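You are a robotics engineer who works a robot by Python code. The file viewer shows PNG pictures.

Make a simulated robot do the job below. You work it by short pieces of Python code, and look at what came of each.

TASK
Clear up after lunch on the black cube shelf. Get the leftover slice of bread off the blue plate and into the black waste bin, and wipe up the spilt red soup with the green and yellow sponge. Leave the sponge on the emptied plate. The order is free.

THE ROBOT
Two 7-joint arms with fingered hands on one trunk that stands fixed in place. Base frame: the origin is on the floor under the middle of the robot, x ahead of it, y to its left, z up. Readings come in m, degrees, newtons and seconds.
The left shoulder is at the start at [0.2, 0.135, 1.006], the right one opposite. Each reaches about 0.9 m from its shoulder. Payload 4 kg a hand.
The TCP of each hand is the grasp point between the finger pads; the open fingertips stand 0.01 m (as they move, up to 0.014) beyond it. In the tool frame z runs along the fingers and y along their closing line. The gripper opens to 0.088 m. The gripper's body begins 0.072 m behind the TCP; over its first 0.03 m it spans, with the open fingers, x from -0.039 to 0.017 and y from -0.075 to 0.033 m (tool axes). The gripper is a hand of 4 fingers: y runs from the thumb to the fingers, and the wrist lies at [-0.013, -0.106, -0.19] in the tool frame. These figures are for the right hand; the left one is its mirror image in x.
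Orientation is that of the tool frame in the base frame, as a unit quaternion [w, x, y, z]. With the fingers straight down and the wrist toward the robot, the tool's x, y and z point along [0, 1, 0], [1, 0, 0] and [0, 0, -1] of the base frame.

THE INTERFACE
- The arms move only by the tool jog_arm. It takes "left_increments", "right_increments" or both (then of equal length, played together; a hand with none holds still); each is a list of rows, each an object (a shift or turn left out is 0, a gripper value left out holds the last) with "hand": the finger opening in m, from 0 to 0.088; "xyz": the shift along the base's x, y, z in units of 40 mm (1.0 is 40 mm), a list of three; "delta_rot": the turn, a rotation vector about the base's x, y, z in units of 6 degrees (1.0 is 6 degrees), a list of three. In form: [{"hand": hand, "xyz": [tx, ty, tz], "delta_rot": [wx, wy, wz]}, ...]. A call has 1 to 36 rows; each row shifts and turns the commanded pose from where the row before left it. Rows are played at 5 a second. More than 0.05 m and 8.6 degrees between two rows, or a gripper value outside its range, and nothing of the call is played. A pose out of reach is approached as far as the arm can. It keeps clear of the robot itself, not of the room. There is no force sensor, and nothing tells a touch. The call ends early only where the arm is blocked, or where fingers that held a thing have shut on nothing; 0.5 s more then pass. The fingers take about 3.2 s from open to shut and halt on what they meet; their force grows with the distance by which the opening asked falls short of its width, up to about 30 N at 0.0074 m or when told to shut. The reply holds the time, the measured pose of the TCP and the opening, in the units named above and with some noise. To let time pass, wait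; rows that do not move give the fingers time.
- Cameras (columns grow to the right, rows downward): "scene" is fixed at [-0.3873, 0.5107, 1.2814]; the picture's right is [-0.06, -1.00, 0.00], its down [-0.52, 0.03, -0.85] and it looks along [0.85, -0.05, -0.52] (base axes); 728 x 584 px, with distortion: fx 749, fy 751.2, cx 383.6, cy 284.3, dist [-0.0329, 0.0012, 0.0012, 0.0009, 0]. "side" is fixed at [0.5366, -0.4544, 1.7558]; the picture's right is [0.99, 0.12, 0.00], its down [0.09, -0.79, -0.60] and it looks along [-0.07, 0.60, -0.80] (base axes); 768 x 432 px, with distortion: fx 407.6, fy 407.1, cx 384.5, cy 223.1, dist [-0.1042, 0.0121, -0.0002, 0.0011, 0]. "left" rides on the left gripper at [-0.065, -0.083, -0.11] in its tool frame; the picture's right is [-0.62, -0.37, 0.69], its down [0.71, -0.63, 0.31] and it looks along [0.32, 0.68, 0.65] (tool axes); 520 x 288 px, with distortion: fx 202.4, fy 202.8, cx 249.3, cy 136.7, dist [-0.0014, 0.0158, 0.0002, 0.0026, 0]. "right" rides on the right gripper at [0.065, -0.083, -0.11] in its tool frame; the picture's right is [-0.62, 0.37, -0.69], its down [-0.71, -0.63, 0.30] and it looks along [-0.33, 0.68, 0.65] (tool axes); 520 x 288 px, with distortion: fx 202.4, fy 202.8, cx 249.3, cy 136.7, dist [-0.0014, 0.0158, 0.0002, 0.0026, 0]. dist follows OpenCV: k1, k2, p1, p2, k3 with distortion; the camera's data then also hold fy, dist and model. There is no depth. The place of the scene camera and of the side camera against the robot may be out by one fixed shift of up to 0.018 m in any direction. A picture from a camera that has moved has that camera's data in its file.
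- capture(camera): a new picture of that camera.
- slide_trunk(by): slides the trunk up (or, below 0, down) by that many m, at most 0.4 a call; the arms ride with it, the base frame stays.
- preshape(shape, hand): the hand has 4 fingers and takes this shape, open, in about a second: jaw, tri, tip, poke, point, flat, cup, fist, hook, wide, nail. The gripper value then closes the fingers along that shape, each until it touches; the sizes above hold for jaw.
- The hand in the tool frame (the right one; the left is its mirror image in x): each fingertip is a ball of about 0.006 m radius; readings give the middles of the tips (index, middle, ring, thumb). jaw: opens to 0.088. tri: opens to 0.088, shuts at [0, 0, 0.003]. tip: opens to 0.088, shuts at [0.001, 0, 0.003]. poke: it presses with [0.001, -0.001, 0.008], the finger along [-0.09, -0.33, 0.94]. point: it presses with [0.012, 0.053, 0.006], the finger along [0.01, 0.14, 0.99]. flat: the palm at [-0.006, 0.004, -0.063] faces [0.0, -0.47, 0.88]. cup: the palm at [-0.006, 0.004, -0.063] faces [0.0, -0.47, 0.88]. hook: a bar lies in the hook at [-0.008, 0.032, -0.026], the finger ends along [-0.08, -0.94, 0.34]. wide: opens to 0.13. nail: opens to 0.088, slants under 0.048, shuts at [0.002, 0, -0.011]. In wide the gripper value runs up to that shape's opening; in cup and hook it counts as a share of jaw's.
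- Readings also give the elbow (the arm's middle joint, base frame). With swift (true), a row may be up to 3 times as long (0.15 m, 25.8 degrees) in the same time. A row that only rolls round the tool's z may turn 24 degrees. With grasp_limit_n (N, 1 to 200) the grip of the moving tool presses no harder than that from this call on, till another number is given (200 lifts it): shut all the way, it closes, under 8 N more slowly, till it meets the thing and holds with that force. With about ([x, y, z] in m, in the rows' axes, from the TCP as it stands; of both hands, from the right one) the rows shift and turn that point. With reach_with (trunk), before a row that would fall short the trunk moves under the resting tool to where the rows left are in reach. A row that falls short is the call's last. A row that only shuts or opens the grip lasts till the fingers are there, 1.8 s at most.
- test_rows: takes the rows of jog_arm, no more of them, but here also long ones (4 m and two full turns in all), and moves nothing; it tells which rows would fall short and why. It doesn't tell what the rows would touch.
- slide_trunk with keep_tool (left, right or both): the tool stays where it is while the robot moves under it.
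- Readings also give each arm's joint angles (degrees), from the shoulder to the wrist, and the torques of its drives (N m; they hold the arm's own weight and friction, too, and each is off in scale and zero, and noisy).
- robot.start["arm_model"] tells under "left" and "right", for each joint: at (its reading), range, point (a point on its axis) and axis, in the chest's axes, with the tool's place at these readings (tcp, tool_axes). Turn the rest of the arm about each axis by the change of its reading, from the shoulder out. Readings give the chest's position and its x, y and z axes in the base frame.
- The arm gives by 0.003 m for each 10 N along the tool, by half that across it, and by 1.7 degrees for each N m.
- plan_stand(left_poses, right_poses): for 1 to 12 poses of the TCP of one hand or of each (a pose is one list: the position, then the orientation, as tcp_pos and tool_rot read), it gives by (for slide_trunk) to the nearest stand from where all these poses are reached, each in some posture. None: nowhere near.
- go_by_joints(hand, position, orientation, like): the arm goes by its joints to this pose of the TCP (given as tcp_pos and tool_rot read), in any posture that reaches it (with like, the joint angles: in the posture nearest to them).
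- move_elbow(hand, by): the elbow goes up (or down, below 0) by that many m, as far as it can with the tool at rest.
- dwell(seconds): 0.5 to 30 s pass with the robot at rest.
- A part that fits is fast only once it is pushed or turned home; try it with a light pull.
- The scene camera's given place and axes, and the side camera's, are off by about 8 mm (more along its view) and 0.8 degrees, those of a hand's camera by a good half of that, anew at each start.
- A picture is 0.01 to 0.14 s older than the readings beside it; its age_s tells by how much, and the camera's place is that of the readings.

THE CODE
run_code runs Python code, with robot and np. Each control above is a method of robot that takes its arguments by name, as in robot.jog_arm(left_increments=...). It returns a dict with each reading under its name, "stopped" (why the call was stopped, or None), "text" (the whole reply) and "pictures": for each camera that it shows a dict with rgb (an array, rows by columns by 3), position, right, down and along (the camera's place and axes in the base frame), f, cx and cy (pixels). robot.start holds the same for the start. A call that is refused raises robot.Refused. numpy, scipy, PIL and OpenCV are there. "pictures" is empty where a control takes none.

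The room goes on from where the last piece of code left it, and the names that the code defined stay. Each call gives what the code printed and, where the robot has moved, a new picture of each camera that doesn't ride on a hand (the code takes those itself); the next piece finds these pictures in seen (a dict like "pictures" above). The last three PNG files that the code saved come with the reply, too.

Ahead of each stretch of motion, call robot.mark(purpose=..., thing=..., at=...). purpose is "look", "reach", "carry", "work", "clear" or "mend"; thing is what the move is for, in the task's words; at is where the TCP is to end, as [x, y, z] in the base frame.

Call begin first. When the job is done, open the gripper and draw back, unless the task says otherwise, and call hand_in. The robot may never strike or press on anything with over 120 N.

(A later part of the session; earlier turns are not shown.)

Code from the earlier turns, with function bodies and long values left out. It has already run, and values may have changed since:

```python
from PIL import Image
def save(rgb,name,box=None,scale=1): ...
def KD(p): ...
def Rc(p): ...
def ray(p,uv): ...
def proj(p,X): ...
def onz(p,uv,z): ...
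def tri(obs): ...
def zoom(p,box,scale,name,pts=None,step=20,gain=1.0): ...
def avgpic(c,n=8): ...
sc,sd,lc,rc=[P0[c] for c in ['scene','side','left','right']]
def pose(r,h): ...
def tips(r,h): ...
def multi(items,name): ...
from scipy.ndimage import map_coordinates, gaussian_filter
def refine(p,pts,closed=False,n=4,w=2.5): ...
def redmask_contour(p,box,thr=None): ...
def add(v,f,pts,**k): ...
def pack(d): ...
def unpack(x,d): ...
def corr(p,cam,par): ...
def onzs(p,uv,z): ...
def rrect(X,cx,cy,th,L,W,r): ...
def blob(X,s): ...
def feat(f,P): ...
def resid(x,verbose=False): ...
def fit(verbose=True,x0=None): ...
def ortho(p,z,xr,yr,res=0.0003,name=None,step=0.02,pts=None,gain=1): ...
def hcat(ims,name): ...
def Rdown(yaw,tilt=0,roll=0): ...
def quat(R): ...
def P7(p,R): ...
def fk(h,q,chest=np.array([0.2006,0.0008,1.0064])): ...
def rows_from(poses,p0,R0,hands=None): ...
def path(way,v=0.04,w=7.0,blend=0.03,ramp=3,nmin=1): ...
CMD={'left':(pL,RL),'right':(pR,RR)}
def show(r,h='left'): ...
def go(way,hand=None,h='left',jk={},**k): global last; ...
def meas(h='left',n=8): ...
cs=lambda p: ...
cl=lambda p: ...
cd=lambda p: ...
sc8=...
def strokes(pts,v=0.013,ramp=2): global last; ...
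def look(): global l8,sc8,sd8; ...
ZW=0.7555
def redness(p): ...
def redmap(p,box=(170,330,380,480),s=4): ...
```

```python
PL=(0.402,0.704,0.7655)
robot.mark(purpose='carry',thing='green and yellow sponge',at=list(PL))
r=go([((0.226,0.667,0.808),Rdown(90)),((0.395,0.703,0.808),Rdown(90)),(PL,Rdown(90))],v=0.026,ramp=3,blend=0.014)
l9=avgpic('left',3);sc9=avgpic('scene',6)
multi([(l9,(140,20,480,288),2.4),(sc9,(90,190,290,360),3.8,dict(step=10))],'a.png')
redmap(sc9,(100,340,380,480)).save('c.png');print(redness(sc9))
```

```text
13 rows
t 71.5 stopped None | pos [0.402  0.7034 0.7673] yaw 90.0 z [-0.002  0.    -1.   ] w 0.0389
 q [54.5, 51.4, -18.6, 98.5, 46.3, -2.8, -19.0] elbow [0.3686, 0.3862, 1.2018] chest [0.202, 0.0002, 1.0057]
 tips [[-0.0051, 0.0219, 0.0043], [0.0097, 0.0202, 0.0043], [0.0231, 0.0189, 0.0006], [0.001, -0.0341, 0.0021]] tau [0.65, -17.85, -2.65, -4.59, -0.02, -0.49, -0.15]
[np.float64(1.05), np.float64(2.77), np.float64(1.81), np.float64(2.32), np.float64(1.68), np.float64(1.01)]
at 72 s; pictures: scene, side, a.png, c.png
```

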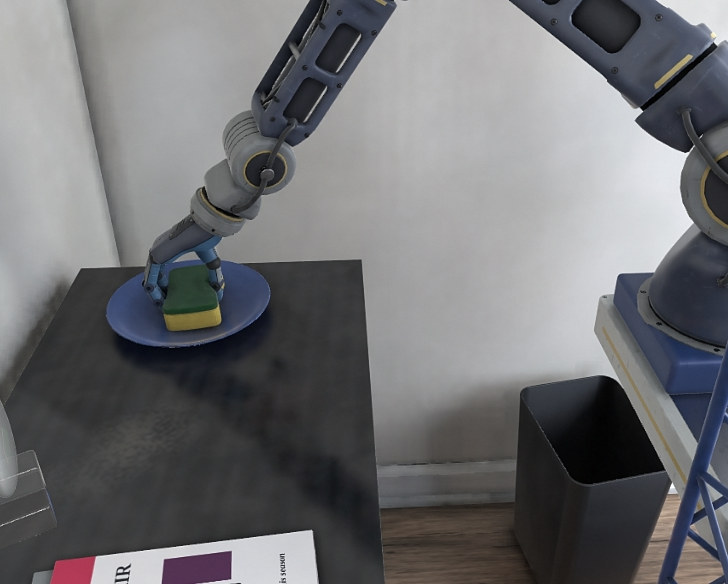

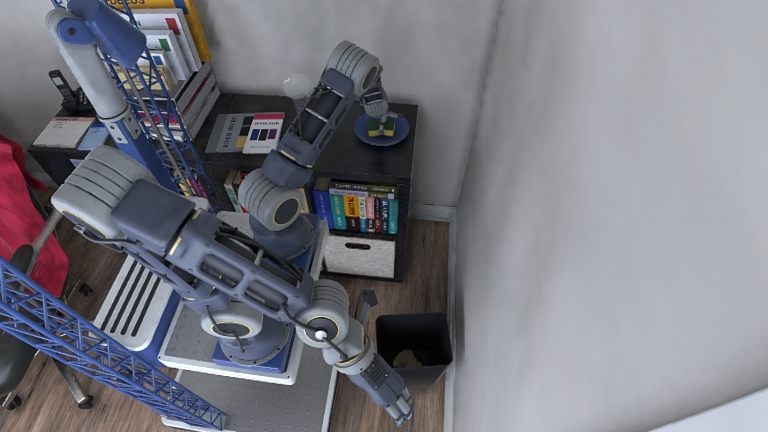

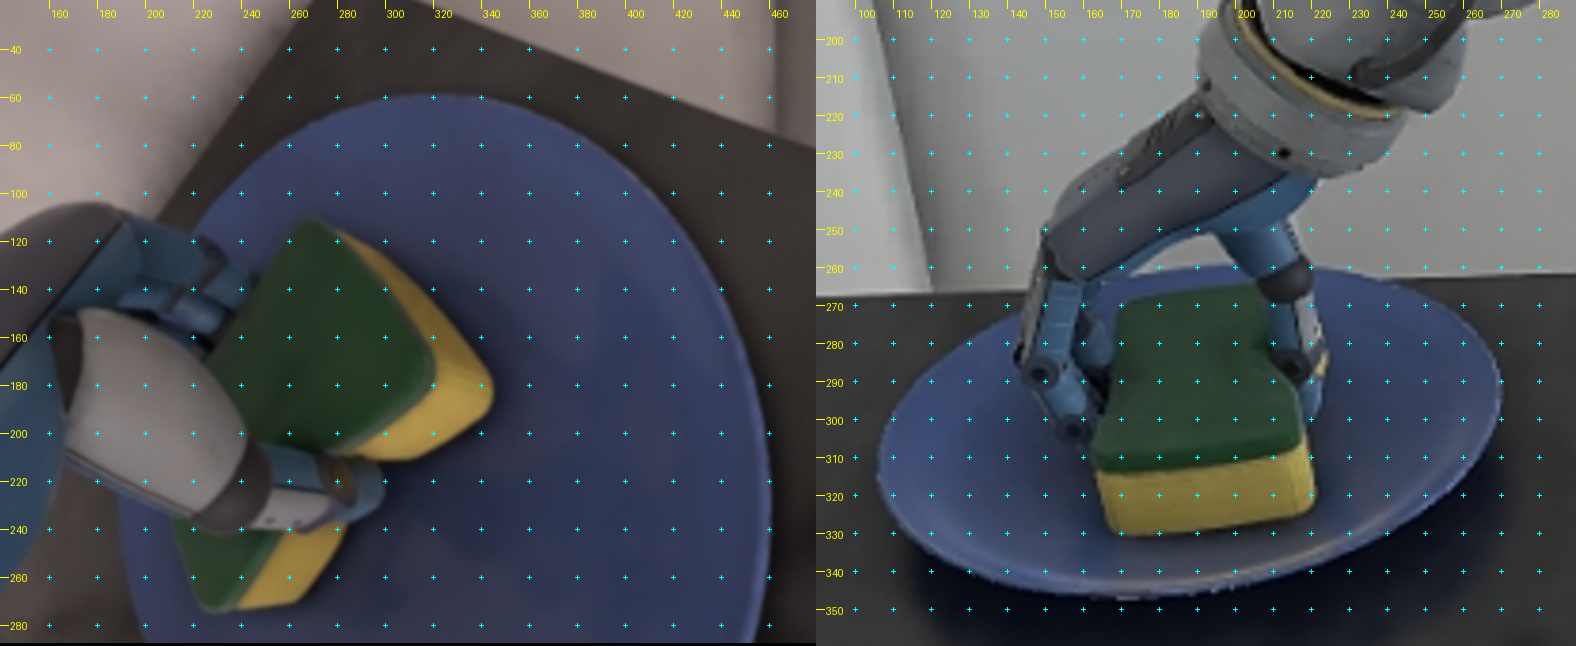

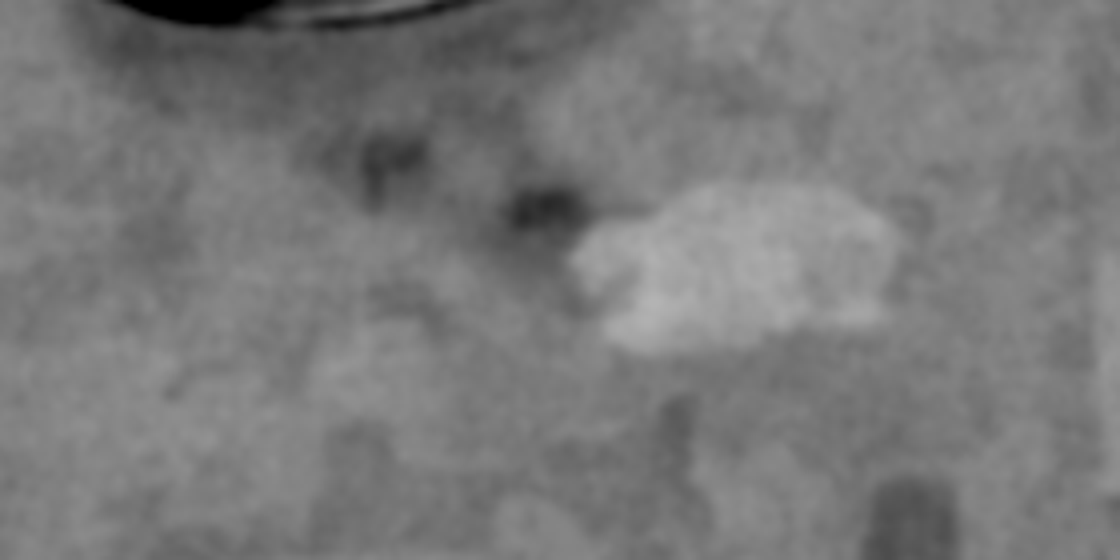

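```python
END=(0.385,0.60,0.93)
robot.mark(purpose='clear',thing='green and yellow sponge',at=list(END))
ps=path([CMD['left'],((0.402,0.701,0.83),Rdown(90)),(END,Rdown(90))],v=0.03,ramp=3,blend=0.015)
rows=[{'hand':0.10}]+rows_from(ps,*CMD['left'])
t=robot.test_rows(left_increments=rows)['text'];print(t)
if t.startswith('every row'):
    r=last=robot.jog_arm(left_increments=rows);show(r);CMD['left']=ps[-1]
    l10=avgpic('left',4);sc10=avgpic('scene',6);sd10=avgpic('side',6)
    multi([(l10,(140,20,520,288),2.2),(sc10,(70,230,380,470),2.6,dict(step=40))],'a.png')
    multi([(sd10,(360,295,470,400),6,dict(gain=1.8)),(sd10,(200,60,430,190),4,dict(gain=1.2))],'b.png')
    d=np.abs(sc10['rgb'].astype(float)-sc['rgb'].astype(float));Image.fromarray((d*4).clip(0,255).astype(np.uint8)).save('c.png')
```

```text
every row is in reach
left fingertips at the last pose, as now bent (base frame): [[0.39, 0.621, 0.927], [0.375, 0.619, 0.927], [0.362, 0.618, 0.93], [0.385, 0.565, 0.929]]
t 74.6 stopped None | pos [0.3845 0.599  0.9302] yaw 89.8 z [-0.    -0.002 -1.   ] w 0.0987
 q [21.5, 28.9, -53.7, 118.4, 43.4, 11.3, -14.9] elbow [0.3672, 0.2358, 1.3118] chest [0.202, -0.0, 1.0057]
 tips [[-0.0057, 0.055, -0.0013], [0.0093, 0.0564, -0.0002], [0.0227, 0.0568, -0.0026], [-0.001, -0.0554, -0.0024]] tau [0.83, -10.81, -3.51, -5.46, 0.01, -0.54, -0.1]
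at 75 s; pictures: scene, side, a.png, b.png, c.png
```

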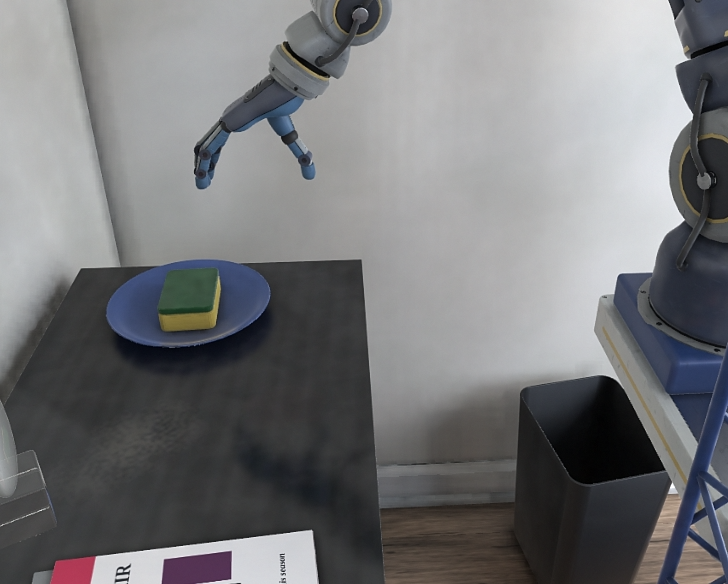

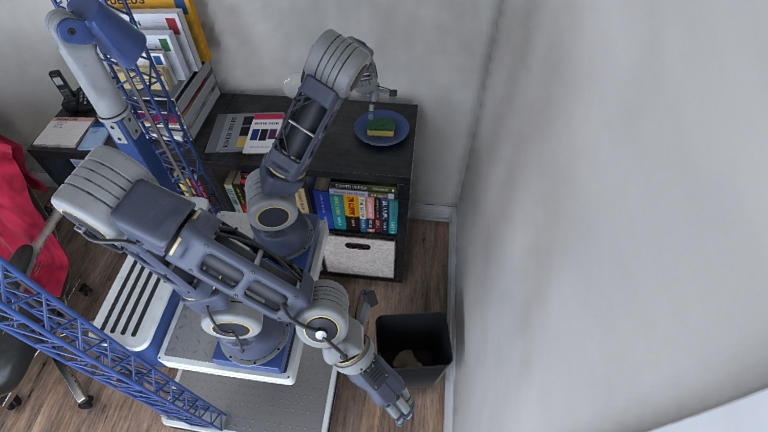

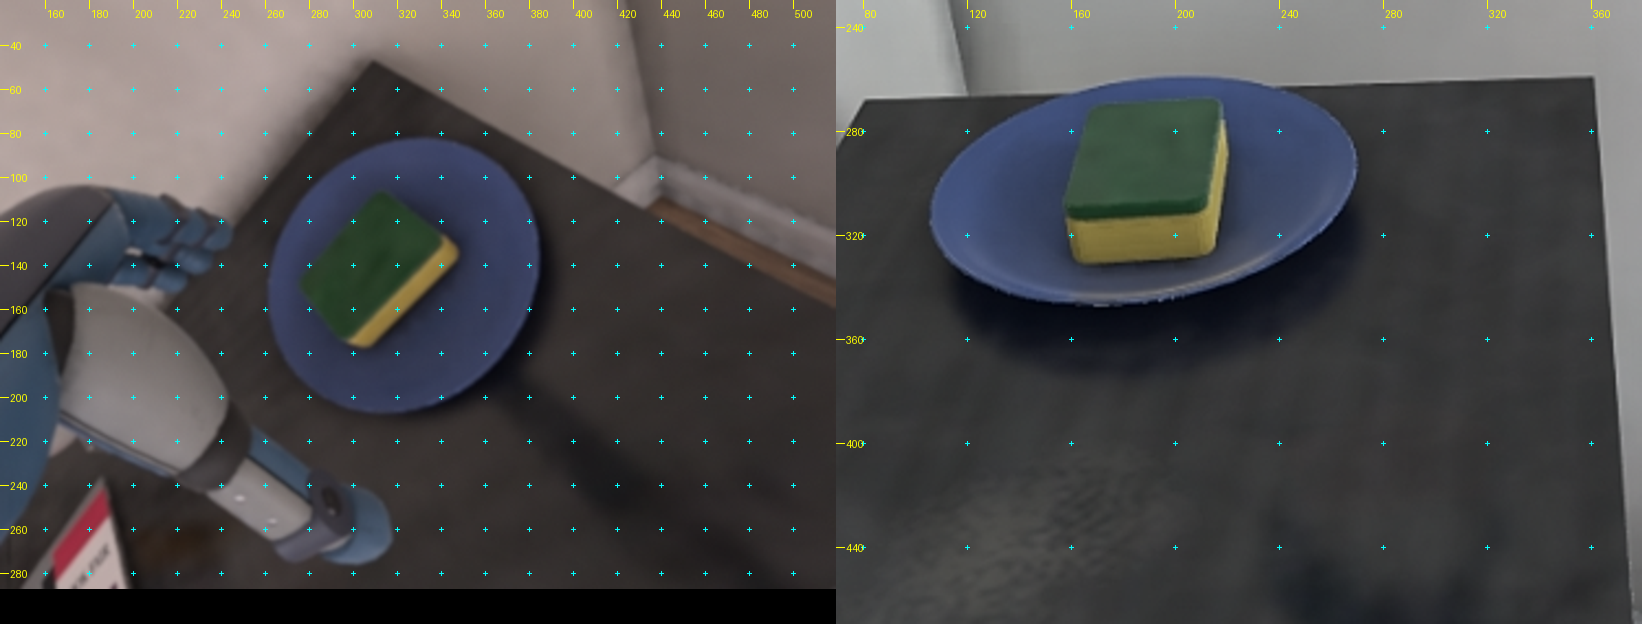

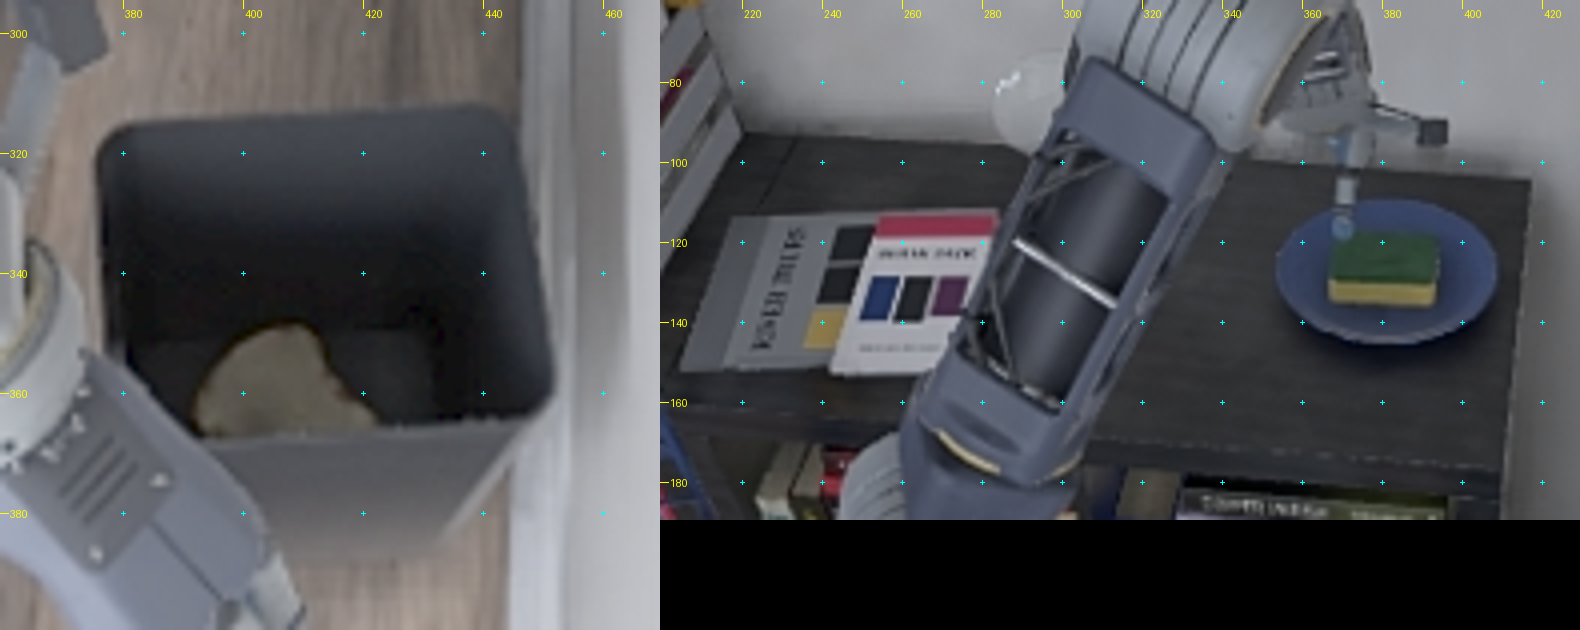

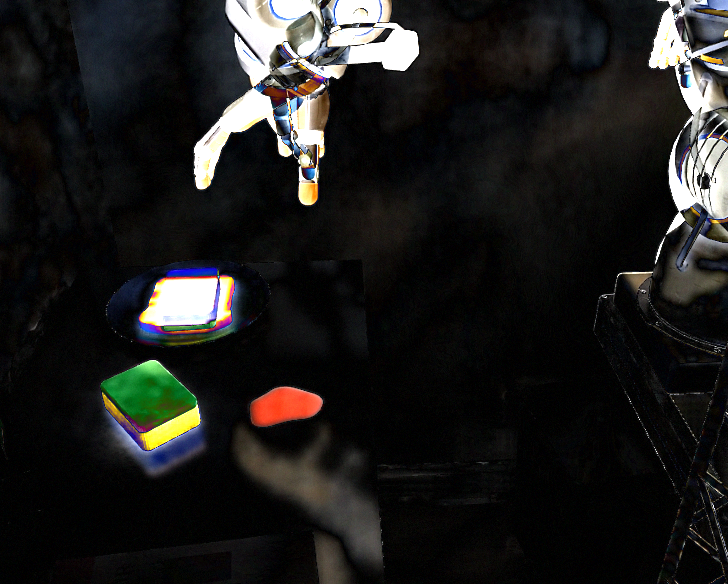

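Request:
hand_in()

```text
Handed in.
```

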